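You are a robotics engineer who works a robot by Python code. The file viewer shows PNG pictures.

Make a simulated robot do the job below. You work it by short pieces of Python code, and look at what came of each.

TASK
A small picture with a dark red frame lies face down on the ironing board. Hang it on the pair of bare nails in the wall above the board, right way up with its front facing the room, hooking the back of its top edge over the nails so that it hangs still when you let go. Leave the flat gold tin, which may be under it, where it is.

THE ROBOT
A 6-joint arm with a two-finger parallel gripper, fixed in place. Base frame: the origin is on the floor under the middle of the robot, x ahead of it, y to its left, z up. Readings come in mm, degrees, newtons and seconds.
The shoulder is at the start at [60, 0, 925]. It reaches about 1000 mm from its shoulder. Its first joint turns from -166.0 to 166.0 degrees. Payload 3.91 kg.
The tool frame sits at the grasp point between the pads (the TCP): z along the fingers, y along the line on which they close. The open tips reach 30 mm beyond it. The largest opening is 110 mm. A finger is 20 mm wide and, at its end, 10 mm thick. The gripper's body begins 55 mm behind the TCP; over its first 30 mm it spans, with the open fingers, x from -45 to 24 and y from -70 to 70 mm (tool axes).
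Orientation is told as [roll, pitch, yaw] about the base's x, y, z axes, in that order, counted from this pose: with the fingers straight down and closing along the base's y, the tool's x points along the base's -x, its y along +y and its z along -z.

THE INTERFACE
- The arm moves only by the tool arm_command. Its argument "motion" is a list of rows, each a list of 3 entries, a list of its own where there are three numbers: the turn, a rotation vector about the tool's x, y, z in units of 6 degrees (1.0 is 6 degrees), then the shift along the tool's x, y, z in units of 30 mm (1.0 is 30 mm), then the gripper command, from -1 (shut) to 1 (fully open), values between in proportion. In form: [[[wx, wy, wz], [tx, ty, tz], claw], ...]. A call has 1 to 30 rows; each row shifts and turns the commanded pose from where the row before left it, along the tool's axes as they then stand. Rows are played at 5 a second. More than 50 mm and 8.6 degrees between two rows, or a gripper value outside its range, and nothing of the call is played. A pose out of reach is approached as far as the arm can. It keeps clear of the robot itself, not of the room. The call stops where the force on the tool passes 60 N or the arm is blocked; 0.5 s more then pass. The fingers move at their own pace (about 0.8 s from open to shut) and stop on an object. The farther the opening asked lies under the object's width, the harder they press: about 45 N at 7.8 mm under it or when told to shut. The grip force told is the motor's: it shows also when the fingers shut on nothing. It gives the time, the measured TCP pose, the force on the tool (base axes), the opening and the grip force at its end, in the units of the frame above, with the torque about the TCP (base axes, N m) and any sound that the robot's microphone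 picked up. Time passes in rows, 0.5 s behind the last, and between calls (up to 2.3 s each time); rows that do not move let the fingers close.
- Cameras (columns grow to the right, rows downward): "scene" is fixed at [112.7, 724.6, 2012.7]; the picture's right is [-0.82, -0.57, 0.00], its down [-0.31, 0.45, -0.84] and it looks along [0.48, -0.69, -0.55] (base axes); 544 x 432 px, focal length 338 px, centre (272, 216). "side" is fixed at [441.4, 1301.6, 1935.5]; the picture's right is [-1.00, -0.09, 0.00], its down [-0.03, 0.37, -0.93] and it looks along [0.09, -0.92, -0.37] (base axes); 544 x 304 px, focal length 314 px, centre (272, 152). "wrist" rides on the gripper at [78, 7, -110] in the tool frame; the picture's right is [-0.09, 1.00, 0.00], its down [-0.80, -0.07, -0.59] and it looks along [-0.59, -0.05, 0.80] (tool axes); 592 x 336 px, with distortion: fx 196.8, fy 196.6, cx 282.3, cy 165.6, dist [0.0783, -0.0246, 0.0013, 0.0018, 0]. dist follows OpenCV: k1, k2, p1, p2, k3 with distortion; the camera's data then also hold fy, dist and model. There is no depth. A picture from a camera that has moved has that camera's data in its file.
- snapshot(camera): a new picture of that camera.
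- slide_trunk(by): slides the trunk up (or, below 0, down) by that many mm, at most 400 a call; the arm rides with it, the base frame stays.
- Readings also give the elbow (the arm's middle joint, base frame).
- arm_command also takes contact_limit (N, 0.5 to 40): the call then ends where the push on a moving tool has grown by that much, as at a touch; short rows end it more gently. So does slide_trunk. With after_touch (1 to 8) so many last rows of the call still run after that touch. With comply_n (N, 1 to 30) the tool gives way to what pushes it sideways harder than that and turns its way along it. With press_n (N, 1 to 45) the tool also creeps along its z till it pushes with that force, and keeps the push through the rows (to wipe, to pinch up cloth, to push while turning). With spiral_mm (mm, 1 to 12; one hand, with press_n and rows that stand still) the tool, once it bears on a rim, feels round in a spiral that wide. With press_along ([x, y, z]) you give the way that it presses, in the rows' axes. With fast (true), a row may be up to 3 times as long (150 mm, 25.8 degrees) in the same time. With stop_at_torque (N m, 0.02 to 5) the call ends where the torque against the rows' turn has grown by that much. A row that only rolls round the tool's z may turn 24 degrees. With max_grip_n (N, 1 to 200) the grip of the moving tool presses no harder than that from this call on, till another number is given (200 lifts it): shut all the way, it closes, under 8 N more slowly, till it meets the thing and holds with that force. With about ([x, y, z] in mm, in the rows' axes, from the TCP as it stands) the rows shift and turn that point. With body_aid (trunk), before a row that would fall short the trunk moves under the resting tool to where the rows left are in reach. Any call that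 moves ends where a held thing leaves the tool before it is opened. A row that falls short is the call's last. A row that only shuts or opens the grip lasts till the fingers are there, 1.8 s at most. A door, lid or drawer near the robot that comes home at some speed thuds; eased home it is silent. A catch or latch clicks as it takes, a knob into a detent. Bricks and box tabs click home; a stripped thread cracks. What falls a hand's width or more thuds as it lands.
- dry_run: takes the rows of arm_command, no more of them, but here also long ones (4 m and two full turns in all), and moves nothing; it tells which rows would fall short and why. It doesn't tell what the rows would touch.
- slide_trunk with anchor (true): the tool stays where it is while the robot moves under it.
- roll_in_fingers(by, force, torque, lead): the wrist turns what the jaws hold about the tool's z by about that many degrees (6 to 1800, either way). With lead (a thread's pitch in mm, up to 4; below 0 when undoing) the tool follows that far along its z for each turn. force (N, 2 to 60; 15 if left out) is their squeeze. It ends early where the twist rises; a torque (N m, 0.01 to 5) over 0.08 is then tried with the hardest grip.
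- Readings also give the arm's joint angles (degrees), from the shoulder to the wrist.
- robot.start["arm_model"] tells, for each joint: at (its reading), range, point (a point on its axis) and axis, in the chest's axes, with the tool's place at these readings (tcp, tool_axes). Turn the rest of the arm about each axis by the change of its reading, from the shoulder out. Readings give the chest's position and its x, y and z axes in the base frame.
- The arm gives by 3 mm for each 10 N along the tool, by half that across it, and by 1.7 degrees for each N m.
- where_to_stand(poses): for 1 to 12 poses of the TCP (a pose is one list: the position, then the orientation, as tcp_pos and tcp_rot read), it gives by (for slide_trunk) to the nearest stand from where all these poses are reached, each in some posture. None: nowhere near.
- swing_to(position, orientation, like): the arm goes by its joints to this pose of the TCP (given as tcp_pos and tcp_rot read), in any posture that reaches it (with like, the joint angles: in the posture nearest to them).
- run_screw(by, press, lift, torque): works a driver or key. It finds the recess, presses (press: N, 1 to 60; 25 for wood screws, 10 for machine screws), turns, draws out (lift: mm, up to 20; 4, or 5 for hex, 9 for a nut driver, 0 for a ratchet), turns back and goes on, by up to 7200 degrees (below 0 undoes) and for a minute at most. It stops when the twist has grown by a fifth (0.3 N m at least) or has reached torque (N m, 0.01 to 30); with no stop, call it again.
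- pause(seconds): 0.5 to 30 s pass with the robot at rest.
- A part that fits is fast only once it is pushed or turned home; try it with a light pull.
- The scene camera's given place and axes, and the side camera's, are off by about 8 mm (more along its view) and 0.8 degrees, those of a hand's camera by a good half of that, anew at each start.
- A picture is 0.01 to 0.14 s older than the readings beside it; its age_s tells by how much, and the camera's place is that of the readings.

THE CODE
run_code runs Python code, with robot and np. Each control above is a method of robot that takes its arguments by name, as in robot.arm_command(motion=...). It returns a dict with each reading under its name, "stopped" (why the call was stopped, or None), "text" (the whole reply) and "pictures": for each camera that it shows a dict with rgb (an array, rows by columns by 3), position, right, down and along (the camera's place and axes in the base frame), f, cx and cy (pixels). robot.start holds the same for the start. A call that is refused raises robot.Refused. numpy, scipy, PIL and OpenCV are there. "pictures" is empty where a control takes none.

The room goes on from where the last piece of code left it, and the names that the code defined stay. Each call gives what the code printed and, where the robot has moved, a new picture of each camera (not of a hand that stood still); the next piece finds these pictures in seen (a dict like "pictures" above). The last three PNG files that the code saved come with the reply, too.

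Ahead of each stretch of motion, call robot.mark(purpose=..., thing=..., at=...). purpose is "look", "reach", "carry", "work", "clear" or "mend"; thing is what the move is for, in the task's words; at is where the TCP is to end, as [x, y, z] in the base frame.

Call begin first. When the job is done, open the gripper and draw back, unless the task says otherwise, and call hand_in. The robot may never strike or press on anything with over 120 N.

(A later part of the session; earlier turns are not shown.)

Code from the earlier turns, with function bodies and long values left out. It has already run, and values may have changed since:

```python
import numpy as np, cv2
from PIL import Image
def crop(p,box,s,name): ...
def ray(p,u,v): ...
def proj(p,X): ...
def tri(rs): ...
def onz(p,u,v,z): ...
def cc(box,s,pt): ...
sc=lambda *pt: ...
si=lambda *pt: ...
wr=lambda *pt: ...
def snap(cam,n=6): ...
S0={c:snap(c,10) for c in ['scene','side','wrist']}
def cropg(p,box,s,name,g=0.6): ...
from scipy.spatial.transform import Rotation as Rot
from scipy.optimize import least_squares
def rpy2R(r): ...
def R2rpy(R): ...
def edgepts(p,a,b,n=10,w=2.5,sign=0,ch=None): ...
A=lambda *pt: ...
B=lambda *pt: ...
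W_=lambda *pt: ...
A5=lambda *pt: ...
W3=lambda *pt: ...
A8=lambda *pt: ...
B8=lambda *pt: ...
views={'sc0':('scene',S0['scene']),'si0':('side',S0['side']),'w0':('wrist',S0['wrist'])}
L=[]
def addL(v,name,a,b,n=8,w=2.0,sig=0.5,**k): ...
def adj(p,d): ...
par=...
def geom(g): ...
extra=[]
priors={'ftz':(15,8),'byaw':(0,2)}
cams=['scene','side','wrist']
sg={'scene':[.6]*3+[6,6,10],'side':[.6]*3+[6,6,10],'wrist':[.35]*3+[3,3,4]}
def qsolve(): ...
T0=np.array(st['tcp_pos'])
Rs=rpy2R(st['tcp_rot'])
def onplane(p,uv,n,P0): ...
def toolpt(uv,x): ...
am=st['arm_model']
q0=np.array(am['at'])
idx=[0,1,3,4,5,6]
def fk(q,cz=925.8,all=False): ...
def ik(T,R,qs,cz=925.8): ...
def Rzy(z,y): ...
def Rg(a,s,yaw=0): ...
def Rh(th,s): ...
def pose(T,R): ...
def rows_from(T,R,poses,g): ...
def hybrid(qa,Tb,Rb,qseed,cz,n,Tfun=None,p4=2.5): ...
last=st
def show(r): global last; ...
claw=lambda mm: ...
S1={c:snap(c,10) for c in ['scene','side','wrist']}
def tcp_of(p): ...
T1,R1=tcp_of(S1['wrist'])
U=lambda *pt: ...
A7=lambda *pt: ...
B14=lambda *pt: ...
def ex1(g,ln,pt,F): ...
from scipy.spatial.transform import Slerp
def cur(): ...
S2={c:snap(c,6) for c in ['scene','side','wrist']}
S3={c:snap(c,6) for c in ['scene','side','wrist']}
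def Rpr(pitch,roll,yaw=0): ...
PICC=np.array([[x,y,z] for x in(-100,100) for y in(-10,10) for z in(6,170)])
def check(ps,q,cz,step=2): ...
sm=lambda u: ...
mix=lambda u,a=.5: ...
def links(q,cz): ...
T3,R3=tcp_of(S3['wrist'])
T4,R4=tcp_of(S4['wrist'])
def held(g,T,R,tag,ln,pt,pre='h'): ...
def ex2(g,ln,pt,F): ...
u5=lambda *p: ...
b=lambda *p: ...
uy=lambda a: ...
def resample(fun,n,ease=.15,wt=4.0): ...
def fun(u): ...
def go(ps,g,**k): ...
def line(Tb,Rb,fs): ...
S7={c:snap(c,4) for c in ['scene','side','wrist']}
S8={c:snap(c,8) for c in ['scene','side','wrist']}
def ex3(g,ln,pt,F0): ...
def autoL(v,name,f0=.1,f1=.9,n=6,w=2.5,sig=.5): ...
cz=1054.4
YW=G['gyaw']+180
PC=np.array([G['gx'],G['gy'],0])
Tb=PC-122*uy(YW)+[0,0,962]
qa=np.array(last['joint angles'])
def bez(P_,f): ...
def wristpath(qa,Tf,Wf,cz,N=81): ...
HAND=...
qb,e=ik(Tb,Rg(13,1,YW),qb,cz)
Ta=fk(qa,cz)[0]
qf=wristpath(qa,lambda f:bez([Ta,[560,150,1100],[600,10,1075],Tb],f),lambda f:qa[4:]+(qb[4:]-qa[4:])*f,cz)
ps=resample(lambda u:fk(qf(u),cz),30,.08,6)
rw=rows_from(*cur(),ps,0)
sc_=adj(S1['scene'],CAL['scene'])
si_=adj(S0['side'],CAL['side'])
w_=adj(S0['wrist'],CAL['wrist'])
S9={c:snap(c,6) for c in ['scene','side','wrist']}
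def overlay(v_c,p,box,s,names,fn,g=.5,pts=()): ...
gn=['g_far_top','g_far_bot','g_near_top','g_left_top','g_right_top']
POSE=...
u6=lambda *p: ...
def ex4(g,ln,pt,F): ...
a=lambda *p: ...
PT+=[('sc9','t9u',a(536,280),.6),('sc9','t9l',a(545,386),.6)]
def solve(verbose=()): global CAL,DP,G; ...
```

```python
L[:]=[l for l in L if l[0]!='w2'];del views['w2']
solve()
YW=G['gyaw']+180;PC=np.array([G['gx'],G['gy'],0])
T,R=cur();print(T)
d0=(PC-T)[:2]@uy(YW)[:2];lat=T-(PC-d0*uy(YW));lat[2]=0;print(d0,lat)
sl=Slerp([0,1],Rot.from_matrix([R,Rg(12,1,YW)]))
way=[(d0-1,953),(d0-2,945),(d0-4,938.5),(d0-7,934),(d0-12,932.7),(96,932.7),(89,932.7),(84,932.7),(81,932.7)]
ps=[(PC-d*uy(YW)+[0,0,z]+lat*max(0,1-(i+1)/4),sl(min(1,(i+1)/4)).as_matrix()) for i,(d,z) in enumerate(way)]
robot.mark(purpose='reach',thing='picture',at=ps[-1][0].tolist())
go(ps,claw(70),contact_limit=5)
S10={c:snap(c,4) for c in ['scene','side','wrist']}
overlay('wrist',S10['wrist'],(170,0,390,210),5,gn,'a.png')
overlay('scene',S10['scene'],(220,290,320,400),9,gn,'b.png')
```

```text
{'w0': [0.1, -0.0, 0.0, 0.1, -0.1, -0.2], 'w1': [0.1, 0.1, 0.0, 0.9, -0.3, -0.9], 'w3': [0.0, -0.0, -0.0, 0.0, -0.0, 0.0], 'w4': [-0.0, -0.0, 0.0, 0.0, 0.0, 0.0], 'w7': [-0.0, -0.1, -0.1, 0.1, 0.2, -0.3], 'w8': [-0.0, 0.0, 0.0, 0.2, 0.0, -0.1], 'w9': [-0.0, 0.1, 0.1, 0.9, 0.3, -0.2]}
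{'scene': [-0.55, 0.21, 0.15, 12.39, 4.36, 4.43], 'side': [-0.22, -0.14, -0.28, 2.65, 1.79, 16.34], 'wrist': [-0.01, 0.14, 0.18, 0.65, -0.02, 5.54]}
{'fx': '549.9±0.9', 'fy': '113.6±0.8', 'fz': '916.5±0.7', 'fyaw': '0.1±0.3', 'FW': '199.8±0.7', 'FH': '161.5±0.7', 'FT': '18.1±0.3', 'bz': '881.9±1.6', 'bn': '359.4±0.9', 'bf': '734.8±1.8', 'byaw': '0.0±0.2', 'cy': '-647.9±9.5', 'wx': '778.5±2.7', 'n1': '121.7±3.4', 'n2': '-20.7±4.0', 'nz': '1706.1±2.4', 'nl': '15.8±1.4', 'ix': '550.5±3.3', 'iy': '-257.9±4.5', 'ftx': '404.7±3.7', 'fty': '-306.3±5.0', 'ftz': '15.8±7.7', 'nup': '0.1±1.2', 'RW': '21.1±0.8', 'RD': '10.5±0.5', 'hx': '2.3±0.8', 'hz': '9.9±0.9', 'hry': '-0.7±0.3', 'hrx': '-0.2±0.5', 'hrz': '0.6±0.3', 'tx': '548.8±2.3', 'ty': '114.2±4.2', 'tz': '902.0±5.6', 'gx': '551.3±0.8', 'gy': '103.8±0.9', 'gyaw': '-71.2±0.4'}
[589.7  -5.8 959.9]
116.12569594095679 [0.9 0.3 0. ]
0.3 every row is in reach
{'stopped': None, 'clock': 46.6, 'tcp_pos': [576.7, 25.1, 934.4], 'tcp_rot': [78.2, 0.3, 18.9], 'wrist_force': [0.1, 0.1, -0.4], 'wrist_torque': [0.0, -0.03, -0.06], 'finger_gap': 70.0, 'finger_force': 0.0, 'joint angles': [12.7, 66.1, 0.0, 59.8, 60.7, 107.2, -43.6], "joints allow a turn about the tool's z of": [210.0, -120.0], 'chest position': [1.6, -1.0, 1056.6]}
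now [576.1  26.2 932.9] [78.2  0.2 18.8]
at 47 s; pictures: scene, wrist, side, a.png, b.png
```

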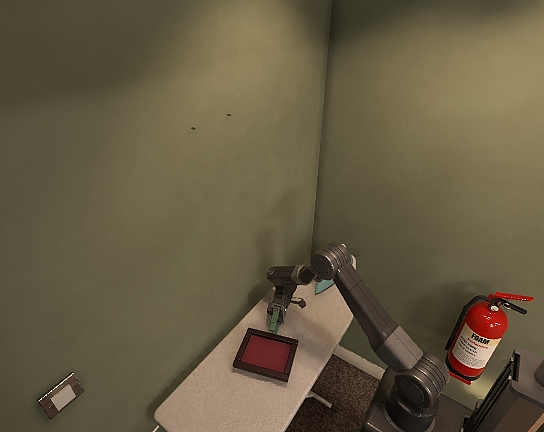

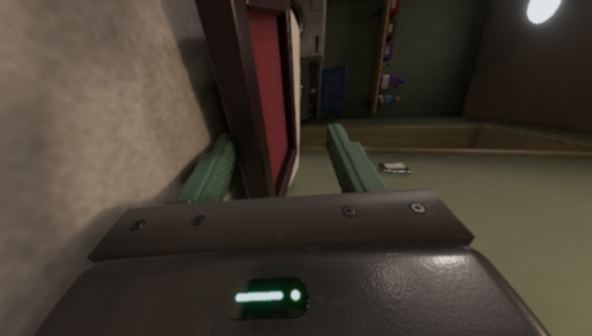

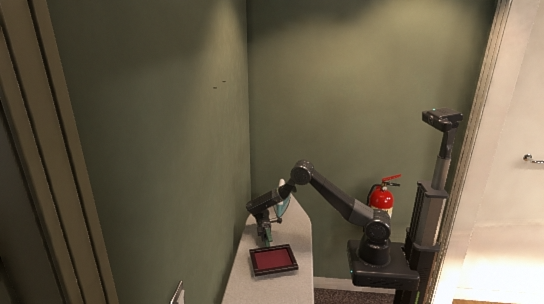

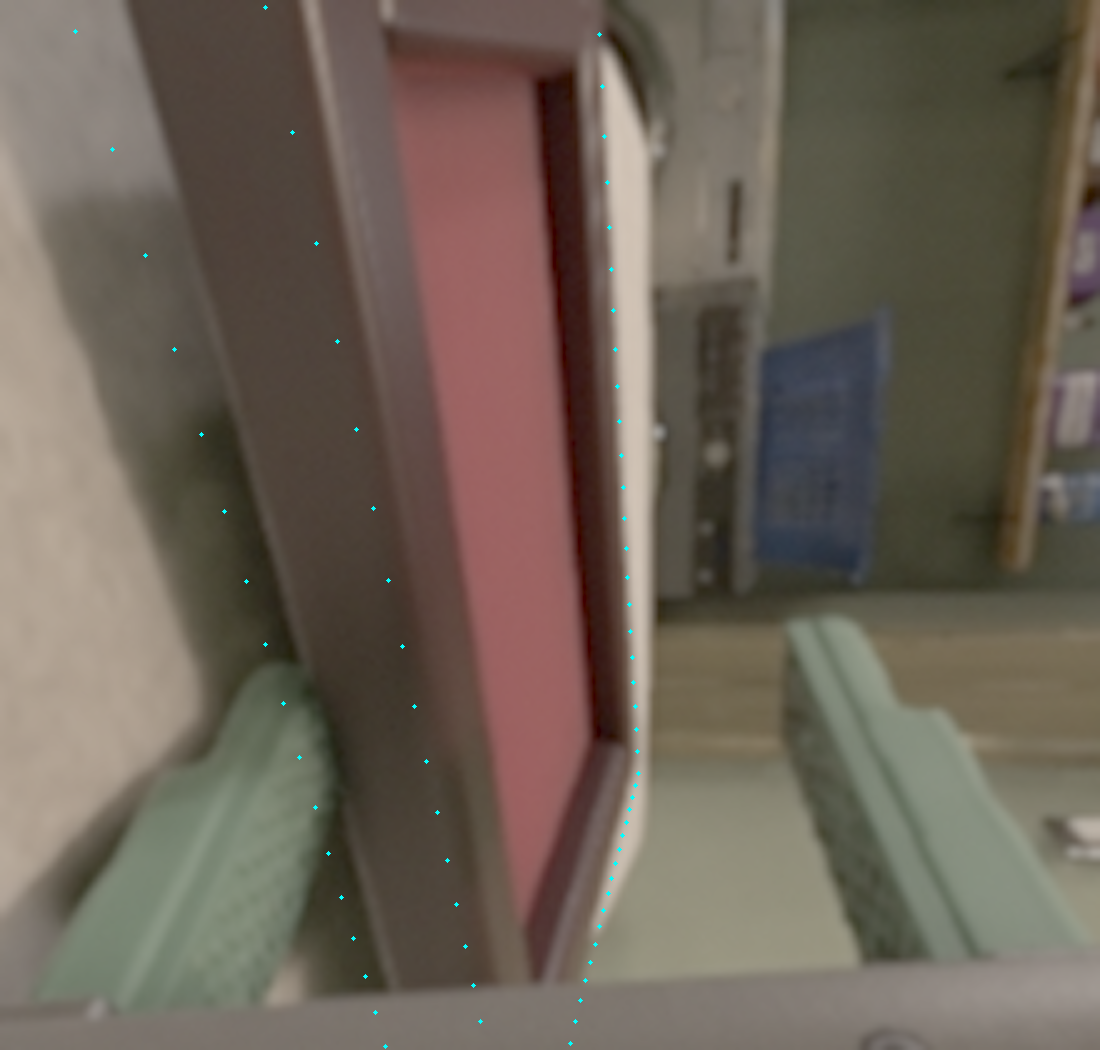

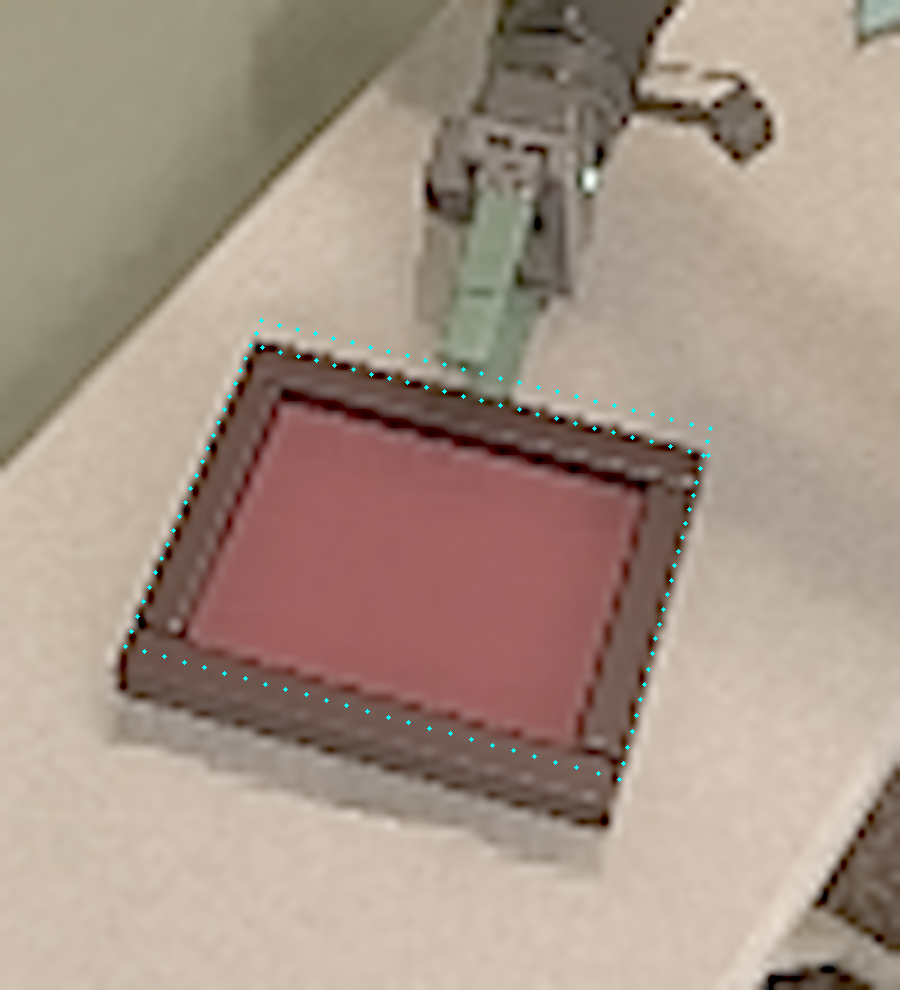

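```python
def fitflat(obs,x0):
    x=np.array(x0,float)
    for it in range(2):
        g=dict(par);g.update(gx=x[0],gy=x[1],gyaw=x[2]);ln=geom(g)[0];D=[]
        for c,p,name,f0,f1 in obs:
            pa=adj(p,CAL[c]);a,b=ln[name]
            for f in np.linspace(f0,f1,6):
                q=proj(pa,[a+(b-a)*f,a+(b-a)*(f+.02)]);D.append((pa,name,ray(pa,*edgepts(p,q[0],q[1],1,1.8)[0])[1]))
        def r(x):
            g.update(gx=x[0],gy=x[1],gyaw=x[2]);ln=geom(g)[0];o=[]
            for pa,name,d in D:
                a,b=ln[name];n=np.cross(a-pa['position'],b-pa['position']);o.append(d@n/np.linalg.norm(n)*pa['f'])
            return o
        x=least_squares(r,x,loss='soft_l1',f_scale=.3).x
    return x
ob=lambda S:[('scene',S['scene'],n_,*f) for n_,f in(('g_near_bot',(.1,.9)),('g_left_top',(.1,.9)),('g_right_bot',(.1,.9)),('g_far_top',(.05,.35)),('g_far_top',(.7,.95)))]
xa=fitflat(ob(S9),[551,104,-71.2]);xb=fitflat(ob(S10),[547,115,-71.2]);print(xa,xb,(xb-xa)[:2]@uy(YW)[:2],(xb-xa)[:2]@uy(YW+90)[:2])
cropg(S10['wrist'],(120,100,270,230),8,'a.png',0.5)
```

```text
[551.  104.1 -71.2] [548.5 113.7 -71.8] 9.800592742575176 -0.7752630091925283
at 47 s; pictures: a.png
```

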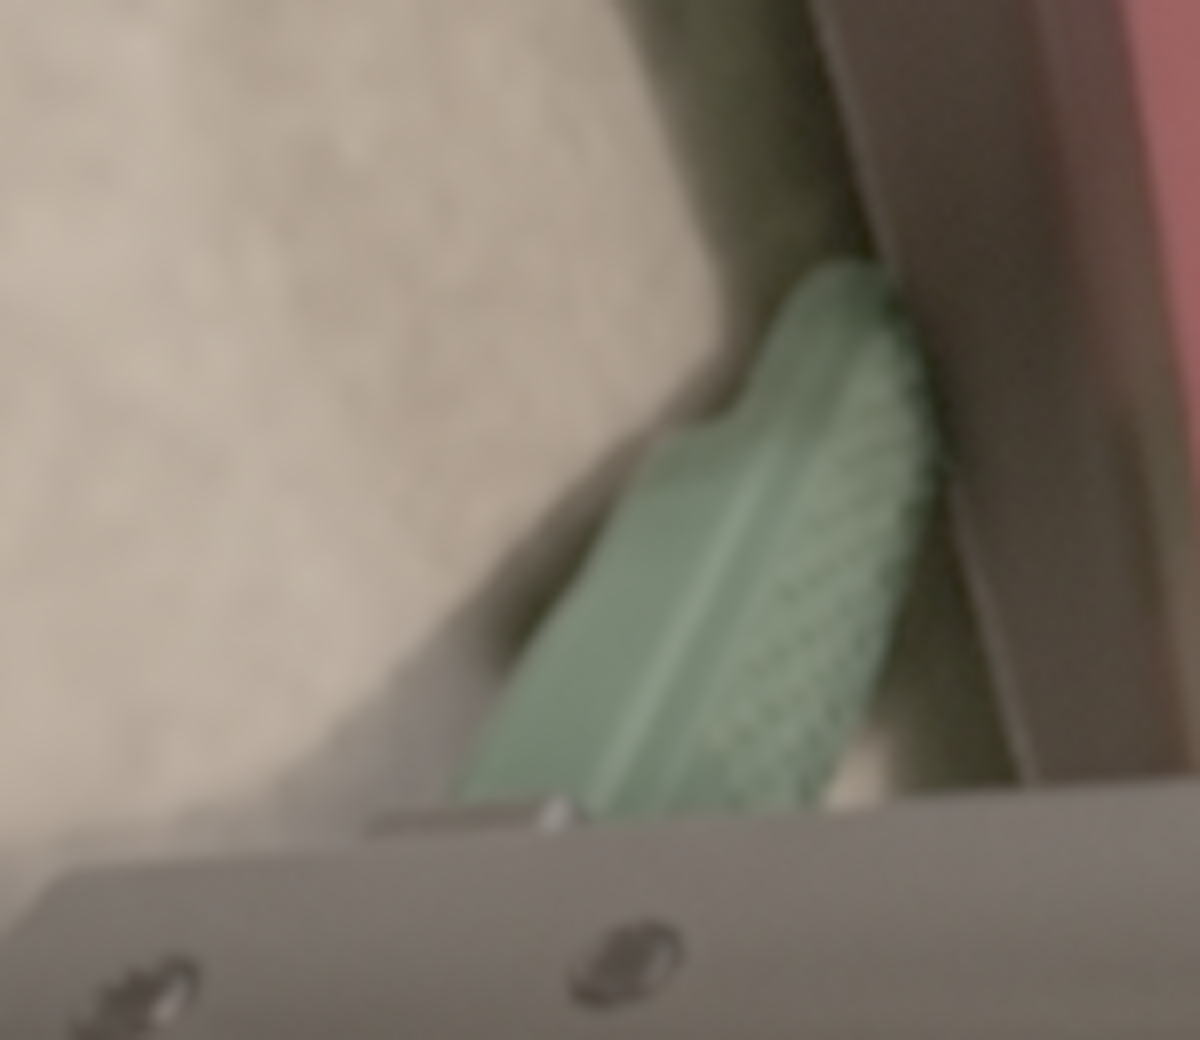

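```python
T,R=cur();u_=uy(YW)
Rn=Rot.from_rotvec(np.radians(-1)*uy(YW+90)).as_matrix()@R
ps=[(T+[0,0,-1.6],R),(T+1*u_+[0,0,-2.9],Rn),(T+4*u_+[0,0,-2.9],Rn),(T+7.5*u_+[0,0,-2.9],Rn),(T+10*u_+[0,0,-2.9],Rn)]
print(R2rpy(Rn),Rn[:,2].round(3).tolist(),R[:,2].round(3).tolist())
robot.mark(purpose='reach',thing='picture',at=ps[-1][0].tolist())
go(ps,claw(70),contact_limit=4)
S11={c:snap(c,4) for c in ['scene','side','wrist']}
xc=fitflat(ob(S11),xb);print(xc,(xc-xb)[:2]@u_[:2],'TCP to centre',(xc[:2]-cur()[0][:2])@u_[:2],(xc[:2]-cur()[0][:2])@uy(YW+90)[:2])
cropg(S11['wrist'],(120,100,270,230),8,'a.png',0.5)
```

```text
[79.2  0.2 18.8] [-0.318, 0.929, -0.188] [-0.317, 0.926, -0.205]
1.0 every row is in reach
{'stopped': None, 'clock': 48.0, 'tcp_pos': [573.9, 35.4, 931.9], 'tcp_rot': [78.9, 0.0, 18.9], 'wrist_force': [0.4, -0.3, 0.7], 'wrist_torque': [0.0, 0.05, 0.01], 'finger_gap': 69.9, 'finger_force': 0.0, 'joint angles': [12.1, 66.3, 0.0, 60.7, 61.4, 106.7, -44.4], "joints allow a turn about the tool's z of": [210.0, -120.0], 'chest position': [1.5, -0.9, 1056.6]}
now [573.9  35.  929.6] [78.9 -0.1 18.8]
[548.3 114.2 -71.8] 0.620367485004208 TCP to centre 83.2520317073989 -1.3358314011135606
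at 48 s; pictures: scene, wrist, side, a.png
```

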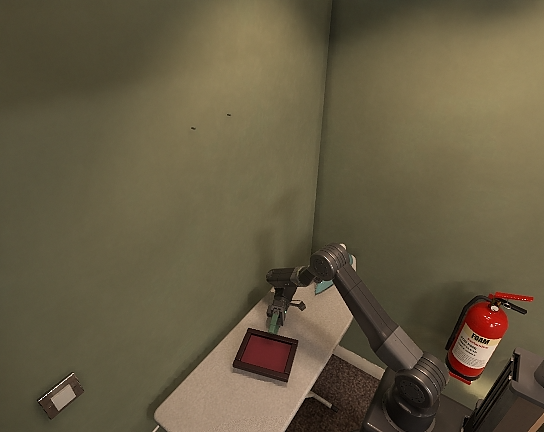

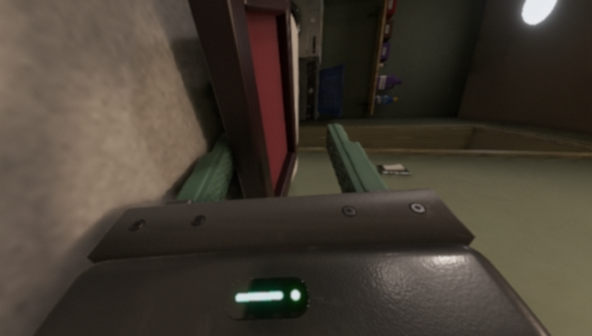

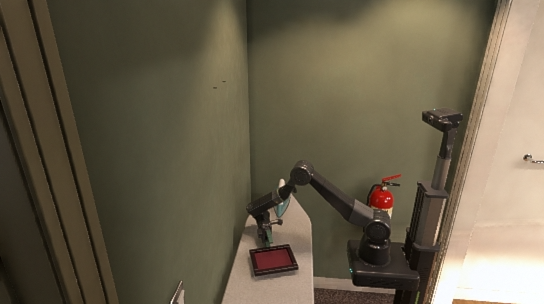

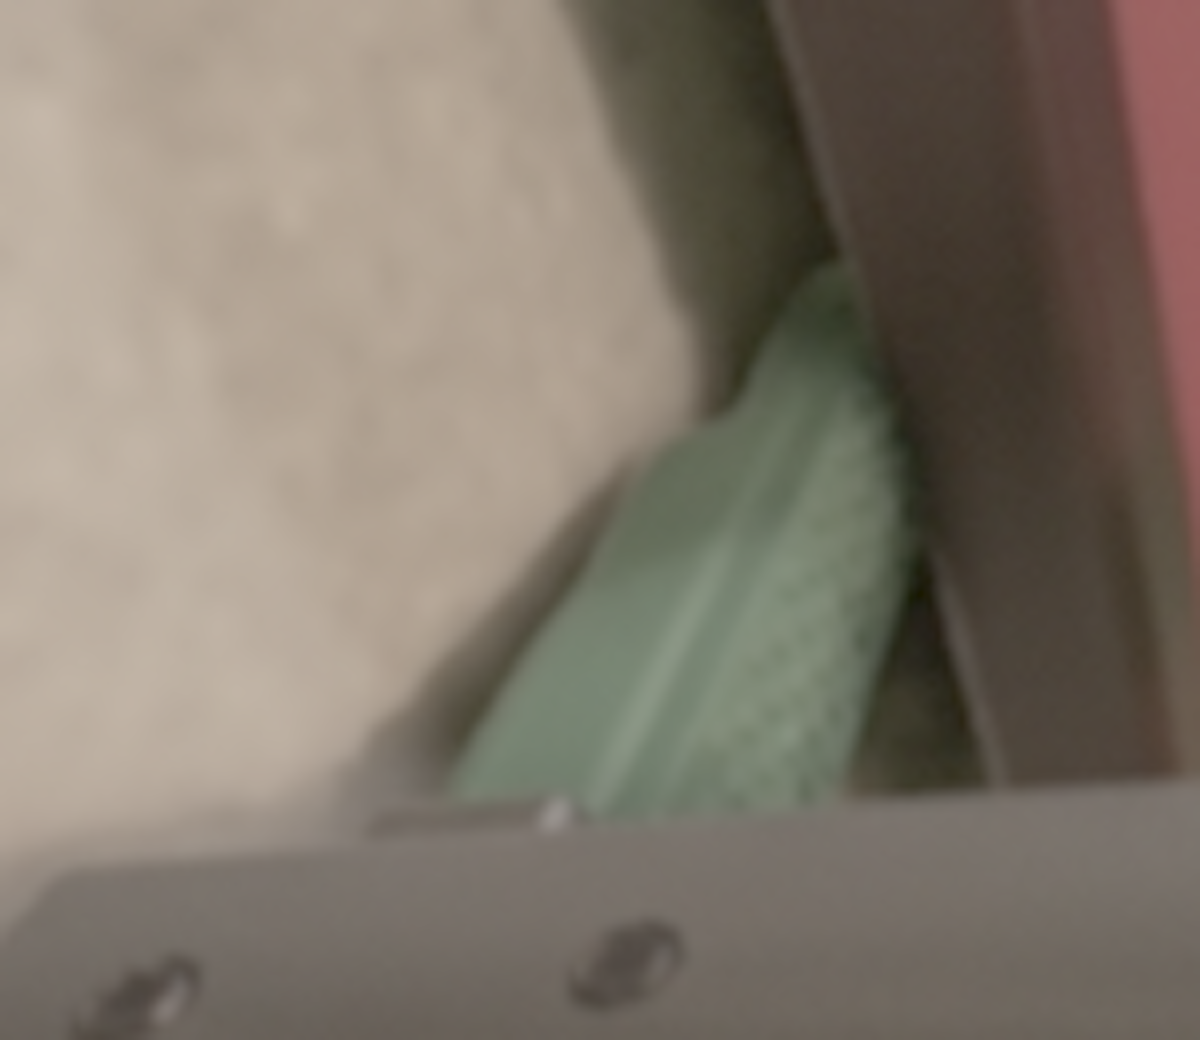

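```python
T,R=cur()
gs=[62,54,46,38,30,23,16,8,0,0,0];dz=[0,1,2,3.5,5,6.5,8,8,8,8,8]
robot.mark(purpose='reach',thing='picture',at=(T+[0,0,8]).tolist())
go([(T+[0,0,d],R) for d in dz],[claw(g) for g in gs])
S12={c:snap(c,6) for c in ['scene','side','wrist']}
cropg(S12['scene'],(220,290,320,400),9,'a.png',0.55)
AX=np.array(am['axis']);PP=np.array(am['point'])
def fkv(Q,cz):
    n=len(Q);R=np.tile(np.eye(3),(n,1,1));t=np.zeros((n,3))
    for i in idx:
        Ri=Rot.from_rotvec(np.radians(Q[:,i]-q0[i])[:,None]*AX[i]).as_matrix()
        t=t+np.einsum('nij,nj->ni',R,PP[i]-Ri@PP[i]);R=R@Ri
    return R@np.array(am['tcp'])+t+[-.5,1.1,cz],R@np.array(am['tool_axes']).T
cz=1055.5;T,R=cur()
qa,_=ik(T,R,last['joint angles'],cz);q1,_=ik(T+[0,0,22],R,qa,cz)
TH=14;Tpre=np.array([684,50.5,1576]);qb,e=ik(Tpre,Rh(TH,1),[-11,38,0,50,3,-72,-101],cz);print(qa,qb,e)
N=26
def build(x):
    Q=np.zeros((N,7));Q[0]=qa;Q[1]=q1;Q[-1]=qb;Q[2:-1,idx]=x.reshape(-1,6);return Q
def cost(x):
    Q=build(x);Tt,Rt=fkv(Q,cz);c=Tt[:,None]+np.einsum('nij,kj->nki',Rt,PICC)
    zl=np.minimum(885+np.arange(N)*18,1000)
    return np.concatenate([np.diff(Q,2,axis=0).ravel()*2.5,np.diff(Q,axis=0).ravel()*.8,np.diff(c,axis=0).ravel()*.12,np.diff(c,2,axis=0).ravel()*.3,
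       np.maximum(0,np.abs(Rt[:,2,0])-.55)*600,np.maximum(0,c[:,:,0]-np.r_[[715]*(N-3),725,733,745][:,None]).ravel()*3,np.maximum(0,zl[:,None]-c[:,:,2]).ravel()*2,np.maximum(0,np.abs(Q[:,5])-110)*10])
qm,_=ik(np.array([530,110,1300.]),Rg(10,1,20),[-20,0,0,100,60,0,30],cz);qm[4:]=[60,0,30]
Qi=np.array([[np.interp(k,[1,12,N-1],[q1[j],qm[j],qb[j]]) for j in range(7)] for k in range(N)])
o=least_squares(cost,Qi[2:-1][:,idx].ravel(),max_nfev=60);Q=build(o.x)
Tt,Rt=fkv(Q,cz)
for k in range(N):
    c=Tt[k]+PICC@Rt[k].T;print(k,Tt[k],Q[k],'tw %.2f xmax %.0f zmin %.0f'%(Rt[k,2,0],c[:,0].max(),c[:,2].min()))
print(sum(np.degrees(Rot.from_matrix(a.T@b).magnitude()) for a,b in zip(Rt,Rt[1:])))
```

```text
0.0 every row is in reach
{'stopped': None, 'clock': 51.6, 'tcp_pos': [574.5, 33.8, 939.6], 'tcp_rot': [78.8, 0.1, 18.9], 'wrist_force': [-0.2, 0.2, -1.8], 'mean force': [-0.21, 0.15, -1.71], 'wrist_torque': [-0.19, -0.07, -0.01], 'finger_gap': 20.6, 'finger_force': 44.4, 'joint angles': [12.1, 65.3, 0.0, 61.0, 61.5, 106.9, -43.8], "joints allow a turn about the tool's z of": [210.0, -120.0], 'chest position': [1.7, -0.9, 1056.6]}
now [573.6  33.9 939. ] [78.8 -0.  18.7]
[ 12.3  65.8   0.   60.4  61.6 107.1 -43.7] [ -11.4   36.2    0.    54.1    2.8  -76.6 -101.7] 1.039892230330854e-12
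0 [573.6  33.9 939. ] [ 12.3  65.8   0.   60.4  61.6 107.1 -43.7] tw -0.00 xmax 667 zmin 896
1 [573.6  33.9 961. ] [ 12.3  63.4   0.   60.9  62.1 108.  -42. ] tw -0.00 xmax 667 zmin 918
2 [569.   38.  984.9] [ 13.3  58.8   0.   66.1  65.1 103.6 -42.6] tw -0.03 xmax 666 zmin 938
3 [ 561.    46.6 1009.5] [ 14.5  52.5   0.   74.3  70.1  95.8 -44.8] tw -0.09 xmax 661 zmin 955
4 [ 551.    60.1 1033.8] [ 15.   45.1   0.   84.   76.7  85.7 -48.3] tw -0.16 xmax 679 zmin 970
5 [ 540.5   77.6 1056.8] [ 14.   37.    0.   93.8  85.1  73.9 -52.7] tw -0.23 xmax 698 zmin 983
6 [ 530.6   97.1 1077.7] [ 11.   28.9   0.  102.5  95.3  60.7 -57.9] tw -0.31 xmax 711 zmin 993
7 [ 522.5  115.6 1095.7] [  5.7  21.5   0.  108.8 106.8  46.  -63.9] tw -0.38 xmax 715 zmin 999
8 [ 517.   131.1 1111.2] [ -1.1  15.6   0.  111.8 118.9  29.9 -71. ] tw -0.45 xmax 714 zmin 1001
9 [ 513.6  142.9 1127.1] [ -8.   11.3   0.  111.3 130.9  12.8 -79.1] tw -0.50 xmax 710 zmin 1001
10 [ 512.   150.9 1145.3] [-13.5   8.6   0.  107.6 141.7  -5.  -88. ] tw -0.53 xmax 704 zmin 1000
11 [ 512.1  155.2 1165.7] [-16.8   7.8   0.  101.3 150.2 -23.  -97.5] tw -0.55 xmax 696 zmin 1000
12 [ 513.6  156.1 1187.1] [ -18.4    8.8    0.    93.3  155.3  -40.2 -107.4] tw -0.55 xmax 688 zmin 1003
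13 [ 515.6  155.2 1209. ] [ -19.7   10.9    0.    85.   156.2  -55.8 -117.5] tw -0.55 xmax 682 zmin 1014
14 [ 517.3  154.3 1231.2] [ -22.1   13.3    0.    77.3  152.6  -68.8 -127.1] tw -0.55 xmax 680 zmin 1034
15 [ 518.4  154.7 1254.2] [ -26.    15.6    0.    71.2  144.8  -79.  -135.4] tw -0.55 xmax 682 zmin 1062
16 [ 519.8  155.6 1277.8] [ -30.9   17.5    0.    67.3  133.6  -86.4 -141.8] tw -0.55 xmax 687 zmin 1102
17 [ 523.   156.  1301.9] [ -35.7   19.2    0.    65.7  120.   -91.3 -145.7] tw -0.55 xmax 695 zmin 1155
18 [ 529.7  154.4 1326.4] [ -39.4   21.1    0.    65.9  105.2  -94.4 -147.1] tw -0.55 xmax 704 zmin 1218
19 [ 541.   149.7 1352.3] [ -41.    23.3    0.    67.3   89.9  -96.1 -146. ] tw -0.55 xmax 711 zmin 1289
20 [ 557.3  141.2 1381.2] [ -40.1   25.5    0.    68.9   74.7  -96.5 -142.4] tw -0.55 xmax 715 zmin 1320
21 [ 578.3  129.  1414.1] [ -36.9   27.6    0.    69.5   59.8  -95.7 -136.6] tw -0.54 xmax 715 zmin 1357
22 [ 603.8  113.4 1450.4] [ -31.8   29.8    0.    68.5   45.3  -93.3 -129.4] tw -0.48 xmax 715 zmin 1402
23 [ 632.3   94.6 1489.5] [ -25.4   32.     0.    65.6   31.1  -89.2 -121.2] tw -0.36 xmax 719 zmin 1454
24 [ 660.2   73.3 1531.4] [ -18.5   34.1    0.    60.8   17.1  -83.5 -112. ] tw -0.20 xmax 725 zmin 1514
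25 [ 684.    50.5 1576. ] [ -11.4   36.2    0.    54.1    2.8  -76.6 -101.7] tw 0.00 xmax 735 zmin 1579
308.0261900123421
at 52 s; pictures: scene, wrist, side, a.png
```

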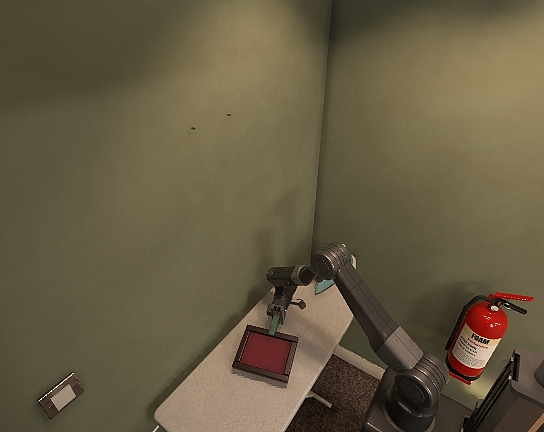

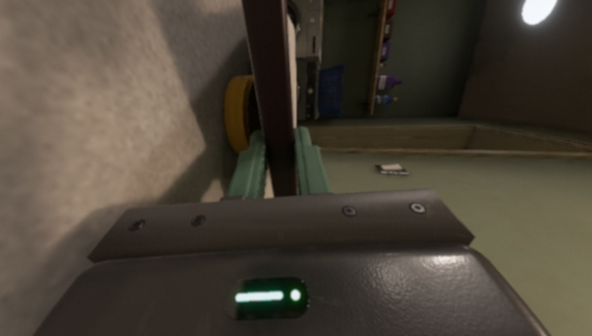

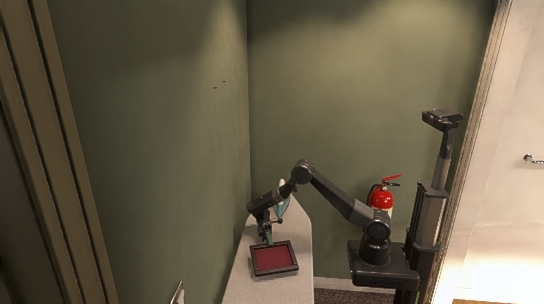

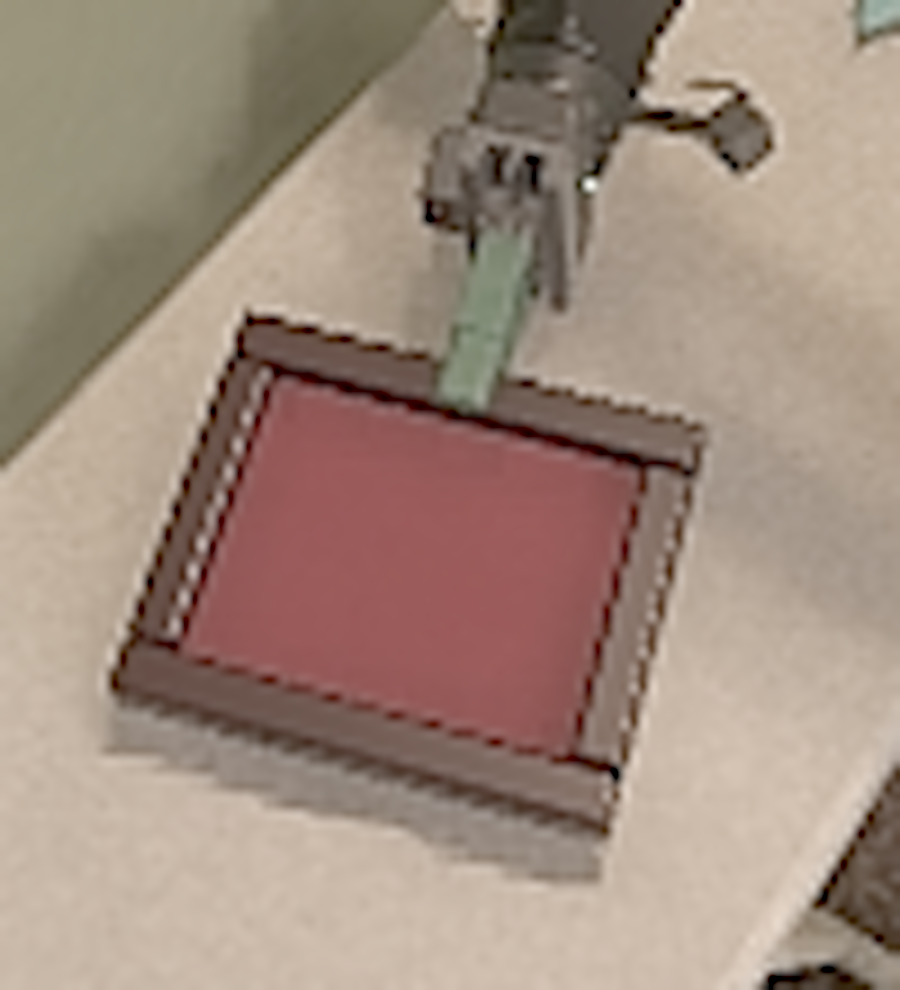

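```python
def cost2(x):
    Q=build(x);Tt,Rt=fkv(Q,cz);c=Tt[:,None]+np.einsum('nij,kj->nki',Rt,PICC)
    zl=np.minimum(885+np.arange(N)*20,1100)
    dR=Rot.from_matrix(Rt[1:]@Rt[:-1].transpose(0,2,1)).as_rotvec(degrees=True)
    return np.concatenate([np.diff(Q,2,axis=0).ravel()*2.0,np.diff(Q,axis=0).ravel()*.4,dR.ravel()*1.2,np.diff(c,axis=0).ravel()*.12,np.diff(c,2,axis=0).ravel()*.3,
       np.maximum(0,np.abs(Rt[:,2,0])-.6)*600,np.maximum(0,c[:,:,0]-np.r_[[720]*(N-3),725,733,745][:,None]).ravel()*3,np.maximum(0,zl[:,None]-c[:,:,2]).ravel()*2,np.maximum(0,np.abs(Q[:,5])-110)*10,np.maximum(0,Q[:,4]-90)*3])
Qi=np.array([[np.interp(k,[1,10,N-1],[q1[j],qm[j],qb[j]]) for j in range(7)] for k in range(N)])
Qi[10:,6]=np.interp(np.arange(10,N),[10,16,N-1],[30,30,-101]);Qi[10:,5]=np.interp(np.arange(10,N),[10,17,N-1],[0,-70,-76]);Qi[10:,4]=np.interp(np.arange(10,N),[10,17,N-1],[60,20,3])
o=least_squares(cost2,Qi[2:-1][:,idx].ravel(),max_nfev=100);Q=build(o.x)
Tt,Rt=fkv(Q,cz)
for k in range(N):
    c=Tt[k]+PICC@Rt[k].T;print(k,Tt[k],Q[k],'tw %.2f xmax %.0f zmin %.0f'%(Rt[k,2,0],c[:,0].max(),c[:,2].min()),Rt[k,:,2].round(2).tolist(),fk(Q[k],cz,1)[2][3])
print(sum(np.degrees(Rot.from_matrix(a.T@b).magnitude()) for a,b in zip(Rt,Rt[1:])))
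```

```text
0 [573.6  33.9 939. ] [ 12.3  65.8   0.   60.4  61.6 107.1 -43.7] tw -0.00 xmax 667 zmin 896 [-0.31, 0.93, -0.19] [ 422.6  -78.1 1277.8]
1 [573.6  33.9 961. ] [ 12.3  63.4   0.   60.9  62.1 108.  -42. ] tw -0.00 xmax 667 zmin 918 [-0.31, 0.93, -0.19] [ 413.4  -76.4 1292.6]
2 [571.7  32.3 992.2] [ 13.2  58.1   0.   64.5  63.1 104.6 -40.6] tw -0.02 xmax 668 zmin 941 [-0.24, 0.94, -0.23] [ 389.3  -76.4 1325.1]
3 [ 567.6   31.3 1028.9] [ 14.3  50.9   0.   69.9  64.5  98.6 -39.2] tw -0.06 xmax 667 zmin 964 [-0.11, 0.95, -0.29] [ 352.1  -73.7 1365.8]
4 [ 561.4   32.2 1068. ] [ 15.1  42.4   0.   75.9  66.1  90.7 -37.4] tw -0.11 xmax 669 zmin 988 [0.04, 0.94, -0.35] [ 303.7  -65.1 1406.9]
5 [ 553.6   35.8 1107.3] [ 15.2  33.3   0.   82.   67.9  81.4 -35.1] tw -0.18 xmax 689 zmin 1012 [0.22, 0.89, -0.4] [ 246.6  -50.  1442.7]
6 [ 545.1   41.7 1145.1] [ 14.2  24.    0.   87.6  69.5  70.8 -32.1] tw -0.26 xmax 705 zmin 1038 [0.4, 0.81, -0.43] [ 184.8  -30.8 1468.8]
7 [ 536.5   49.2 1180.2] [ 11.7  15.2   0.   92.5  70.8  58.8 -28.5] tw -0.34 xmax 715 zmin 1065 [0.56, 0.71, -0.43] [ 122.9  -12.2 1483.7]
8 [ 528.6   57.  1212.4] [  7.6   7.6   0.   96.5  71.5  45.3 -24.8] tw -0.42 xmax 720 zmin 1095 [0.71, 0.59, -0.39] [  66.5    0.  1488.5]
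9 [ 522.    64.  1241.8] [  1.9   1.5   0.   99.6  71.5  30.5 -21.1] tw -0.49 xmax 719 zmin 1129 [0.83, 0.45, -0.32] [  20.8    2.2 1486.8]
10 [ 516.9   69.8 1268.9] [ -5.1  -2.6   0.  101.6  70.9  14.6 -17.8] tw -0.55 xmax 713 zmin 1167 [0.92, 0.32, -0.23] [ -10.1   -5.3 1482.9]
11 [ 513.4   74.5 1294.6] [-12.8  -4.8   0.  102.7  69.7  -1.9 -15.2] tw -0.58 xmax 702 zmin 1207 [0.97, 0.19, -0.13] [ -24.  -18. 1480.]
12 [ 511.6   78.7 1319.1] [-20.4  -4.9   0.  102.7  68.  -18.5 -13.3] tw -0.60 xmax 687 zmin 1250 [1.0, 0.06, -0.01] [ -21.8  -29.3 1479.7]
13 [ 511.3   82.9 1342.7] [-27.1  -3.3   0.  101.8  65.8 -34.5 -12.3] tw -0.60 xmax 693 zmin 1275 [0.99, -0.07, 0.11] [  -6.7  -32.9 1482.1]
14 [ 512.8   87.4 1365. ] [-32.1  -0.1   0.   99.8  63.  -49.3 -12.6] tw -0.60 xmax 705 zmin 1299 [0.95, -0.2, 0.23] [  16.8  -25.9 1485.6]
15 [ 516.3   91.7 1386. ] [-35.2   4.2   0.   97.   59.6 -62.4 -14.5] tw -0.60 xmax 714 zmin 1321 [0.88, -0.31, 0.35] [  44.5   -9.6 1488.1]
16 [ 522.1   94.9 1405.6] [-36.3   8.9   0.   93.5  55.5 -73.1 -18.4] tw -0.60 xmax 718 zmin 1342 [0.79, -0.4, 0.47] [  73.2   11.  1488.2]
17 [ 530.4   96.3 1424. ] [-35.8  13.4   0.   89.8  50.7 -81.4 -24.6] tw -0.60 xmax 720 zmin 1362 [0.68, -0.45, 0.58] [ 100.7   30.6 1485.5]
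18 [ 541.2   95.4 1441.7] [-34.   17.3   0.   86.   45.4 -86.9 -33. ] tw -0.60 xmax 720 zmin 1381 [0.58, -0.47, 0.67] [ 125.8   45.7 1481.1]
19 [ 554.9   92.4 1459.4] [-31.5  20.7   0.   82.3  39.8 -90.1 -42.8] tw -0.59 xmax 720 zmin 1402 [0.48, -0.46, 0.75] [ 148.9   55.8 1475.6]
20 [ 571.5   87.8 1477.4] [-28.5  23.7   0.   78.4  33.9 -91.4 -53.2] tw -0.55 xmax 720 zmin 1426 [0.4, -0.42, 0.82] [ 170.8   61.4 1469.6]
21 [ 590.4   81.9 1495.9] [-25.2  26.4   0.   74.4  27.8 -91.2 -63.8] tw -0.49 xmax 720 zmin 1452 [0.33, -0.36, 0.87] [ 191.8   63.3 1463.1]
22 [ 611.6   74.9 1515.1] [-21.7  28.9   0.   70.   21.6 -89.4 -74. ] tw -0.39 xmax 720 zmin 1481 [0.28, -0.28, 0.92] [ 212.1   61.8 1456.1]
23 [ 635.3   67.1 1534.8] [-18.2  31.4   0.   65.2  15.4 -86.2 -83.7] tw -0.28 xmax 724 zmin 1511 [0.25, -0.2, 0.95] [ 231.8   57.6 1448.7]
24 [ 659.9   59.  1555.1] [-14.7  33.8   0.   59.9   9.2 -81.8 -92.8] tw -0.15 xmax 730 zmin 1544 [0.24, -0.1, 0.97] [ 250.7   51.2 1440.7]
25 [ 684.    50.5 1576. ] [ -11.4   36.2    0.    54.1    2.8  -76.6 -101.7] tw 0.00 xmax 735 zmin 1579 [0.24, 0.0, 0.97] [ 268.9   43.1 1432.2]
274.2464448192412
at 52 s; pictures: none, as the robot has not moved
```

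```python
from scipy.interpolate import CubicSpline
cs=CubicSpline(np.arange(N),Q)
psA=resample(lambda u:fk(cs(u*16),cz),27,.12,6);psB=resample(lambda u:fk(cs(16+u*9),cz),20,.15,6)
robot.mark(purpose='carry',thing='picture',at=Tpre.tolist())
if go(psA,-1) and last['stopped'] is None and np.abs(np.array(last['joint angles'])-Q[16]).max()<6 and last['finger_gap']>18:
    S13={c:snap(c,3) for c in ['scene','side','wrist']}
    go(psB,-1)
    S14={c:snap(c,8) for c in ['scene','side','wrist']}
    cropg(S14['scene'],(170,95,290,215),9,'a.png',0.6)
    cropg(S14['side'],(195,60,275,140),13,'b.png',0.6)
    cropg(S14['wrist'],(200,0,420,210),5,'c.png',0.6)
```

```text
6.8 every row is in reach
{'stopped': 'stopped in row 7: the held thing left the tool; the commanded pose is now the measured one', 'clock': 53.3, 'tcp_pos': [556.8, 34.7, 1087.8], 'tcp_rot': [68.1, -8.0, -4.7], 'wrist_force': [0.0, -0.5, -1.0], 'wrist_torque': [-0.01, 0.01, -0.01], 'finger_gap': 0.0, 'finger_force': 34.5, 'joint angles': [15.1, 37.7, 0.0, 79.3, 67.4, 86.3, -36.3], "joints allow a turn about the tool's z of": [200.0, -130.0], 'chest position': [0.0, 0.0, 1055.5], 'stopped in row 7': 'the held thing left the tool; the commanded pose is now the measured one'}
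now [ 557.5   36.6 1088.3] [68.1 -8.  -4.8]
at 53 s; pictures: scene, wrist, side
```

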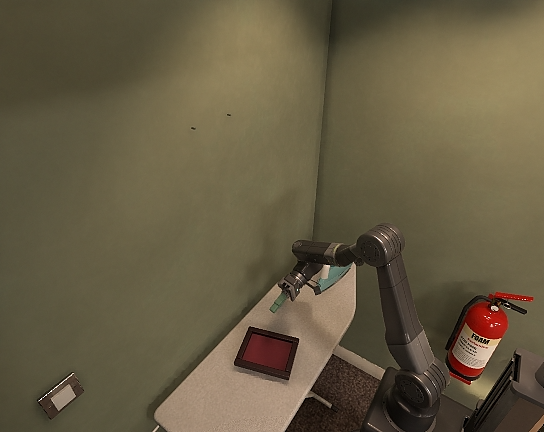

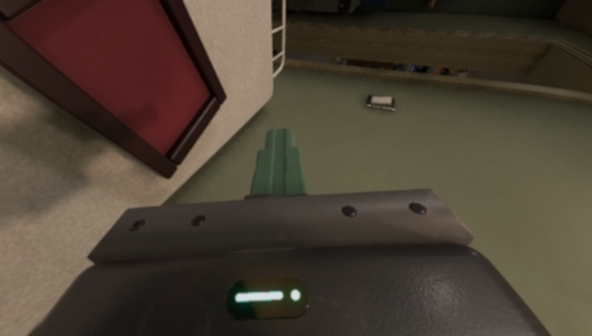

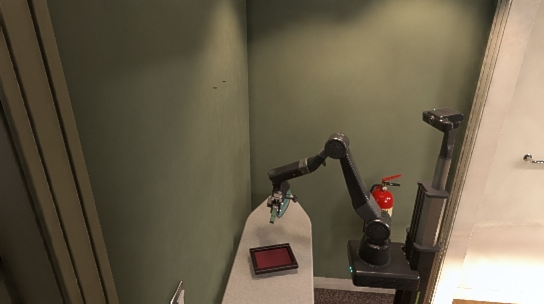

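```python
print(last['text'])
S15={c:snap(c,8) for c in ['scene','side','wrist']}
def fitheld(obs,T_,R_,x0,w=2.5):
    x=np.array(x0,float);g=dict(par)
    def lines(x):
        g.update(kx=x[0],kz=x[1],kry=x[2],krx=x[3],krz=0);ln={};held(g,T_,R_,'',ln,{},'k');return ln
    for it in range(3):
        ln=lines(x);D=[]
        for c,p,name,f0,f1 in obs:
            pa=adj(p,CAL[c]);a,b=ln[name]
            for f in np.linspace(f0,f1,6):
                q=proj(pa,[a+(b-a)*f,a+(b-a)*(f+.02)]);D.append((pa,name,ray(pa,*edgepts(p,q[0],q[1],1,w if it==0 else 1.5)[0])[1]))
        def r(x):
            ln=lines(x);o=[]
            for pa,name,d in D:
                a,b=ln[name];n=np.cross(a-pa['position'],b-pa['position']);o.append(d@n/np.linalg.norm(n)*pa['f'])
            return np.r_[o,x[3]*.7]
        o=least_squares(r,x,loss='soft_l1',f_scale=.3);x=o.x
    return x,np.abs(o.fun).mean()
# F is the tool's +y side (here the frame's back)
p=S12['scene'];print('grip',fitheld([('scene',p,'nearF',.05,.35),('scene',p,'nearF',.65,.95),('scene',p,'farB',.1,.9),('scene',p,'xmF',.1,.9),('scene',p,'xpB',.1,.9)],*tcp_of(S12['wrist']),[0,11,0,0]))
xd=fitflat(ob(S15),[548,105,-71]);xd=fitflat(ob(S15),xd);print(xd)
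par.update(gx=xd[0],gy=xd[1],gyaw=xd[2])
overlay('wrist',S15['wrist'],(0,0,320,210),4,gn,'a.png')
overlay('scene',S15['scene'],(220,300,320,400),9,gn,'b.png')
Image.fromarray(np.hstack([cropg(S3['wrist'],(225,95,335,205),7,None,.45),cropg(S12['wrist'],(225,95,335,205),7,None,.45)])).save('c.png')
```

```text
clock: 53.3
tcp_pos: [556.8, 34.7, 1087.8]
tcp_rot: [68.1, -8.0, -4.7]
wrist_force: [0.0, -0.5, -1.0]
wrist_torque: [-0.01, 0.01, -0.01]
finger_gap: 0.0
finger_force: 34.5
joint angles: [15.1, 37.7, 0.0, 79.3, 67.4, 86.3, -36.3]
elbow: [275.5, -58.6, 1424.6]
joints allow a turn about the tool's z of: [200.0, -130.0]
trunk travel left (down, up): [-471.0, 69.0]
chest position: [0.0, 0.0, 1055.5]
chest axes: [[1.0, 0.0, -0.0006], [0.0, 1.0, 0.0003], [0.0006, -0.0003, 1.0]]
stopped in row 7: the held thing left the tool; the commanded pose is now the measured one
grip (array([-0.6, 10.3, -0.5,  0.3]), np.float64(0.16313976234880667))
[549.4 106.1 -71.5]
at 53 s; pictures: a.png, b.png, c.png
```

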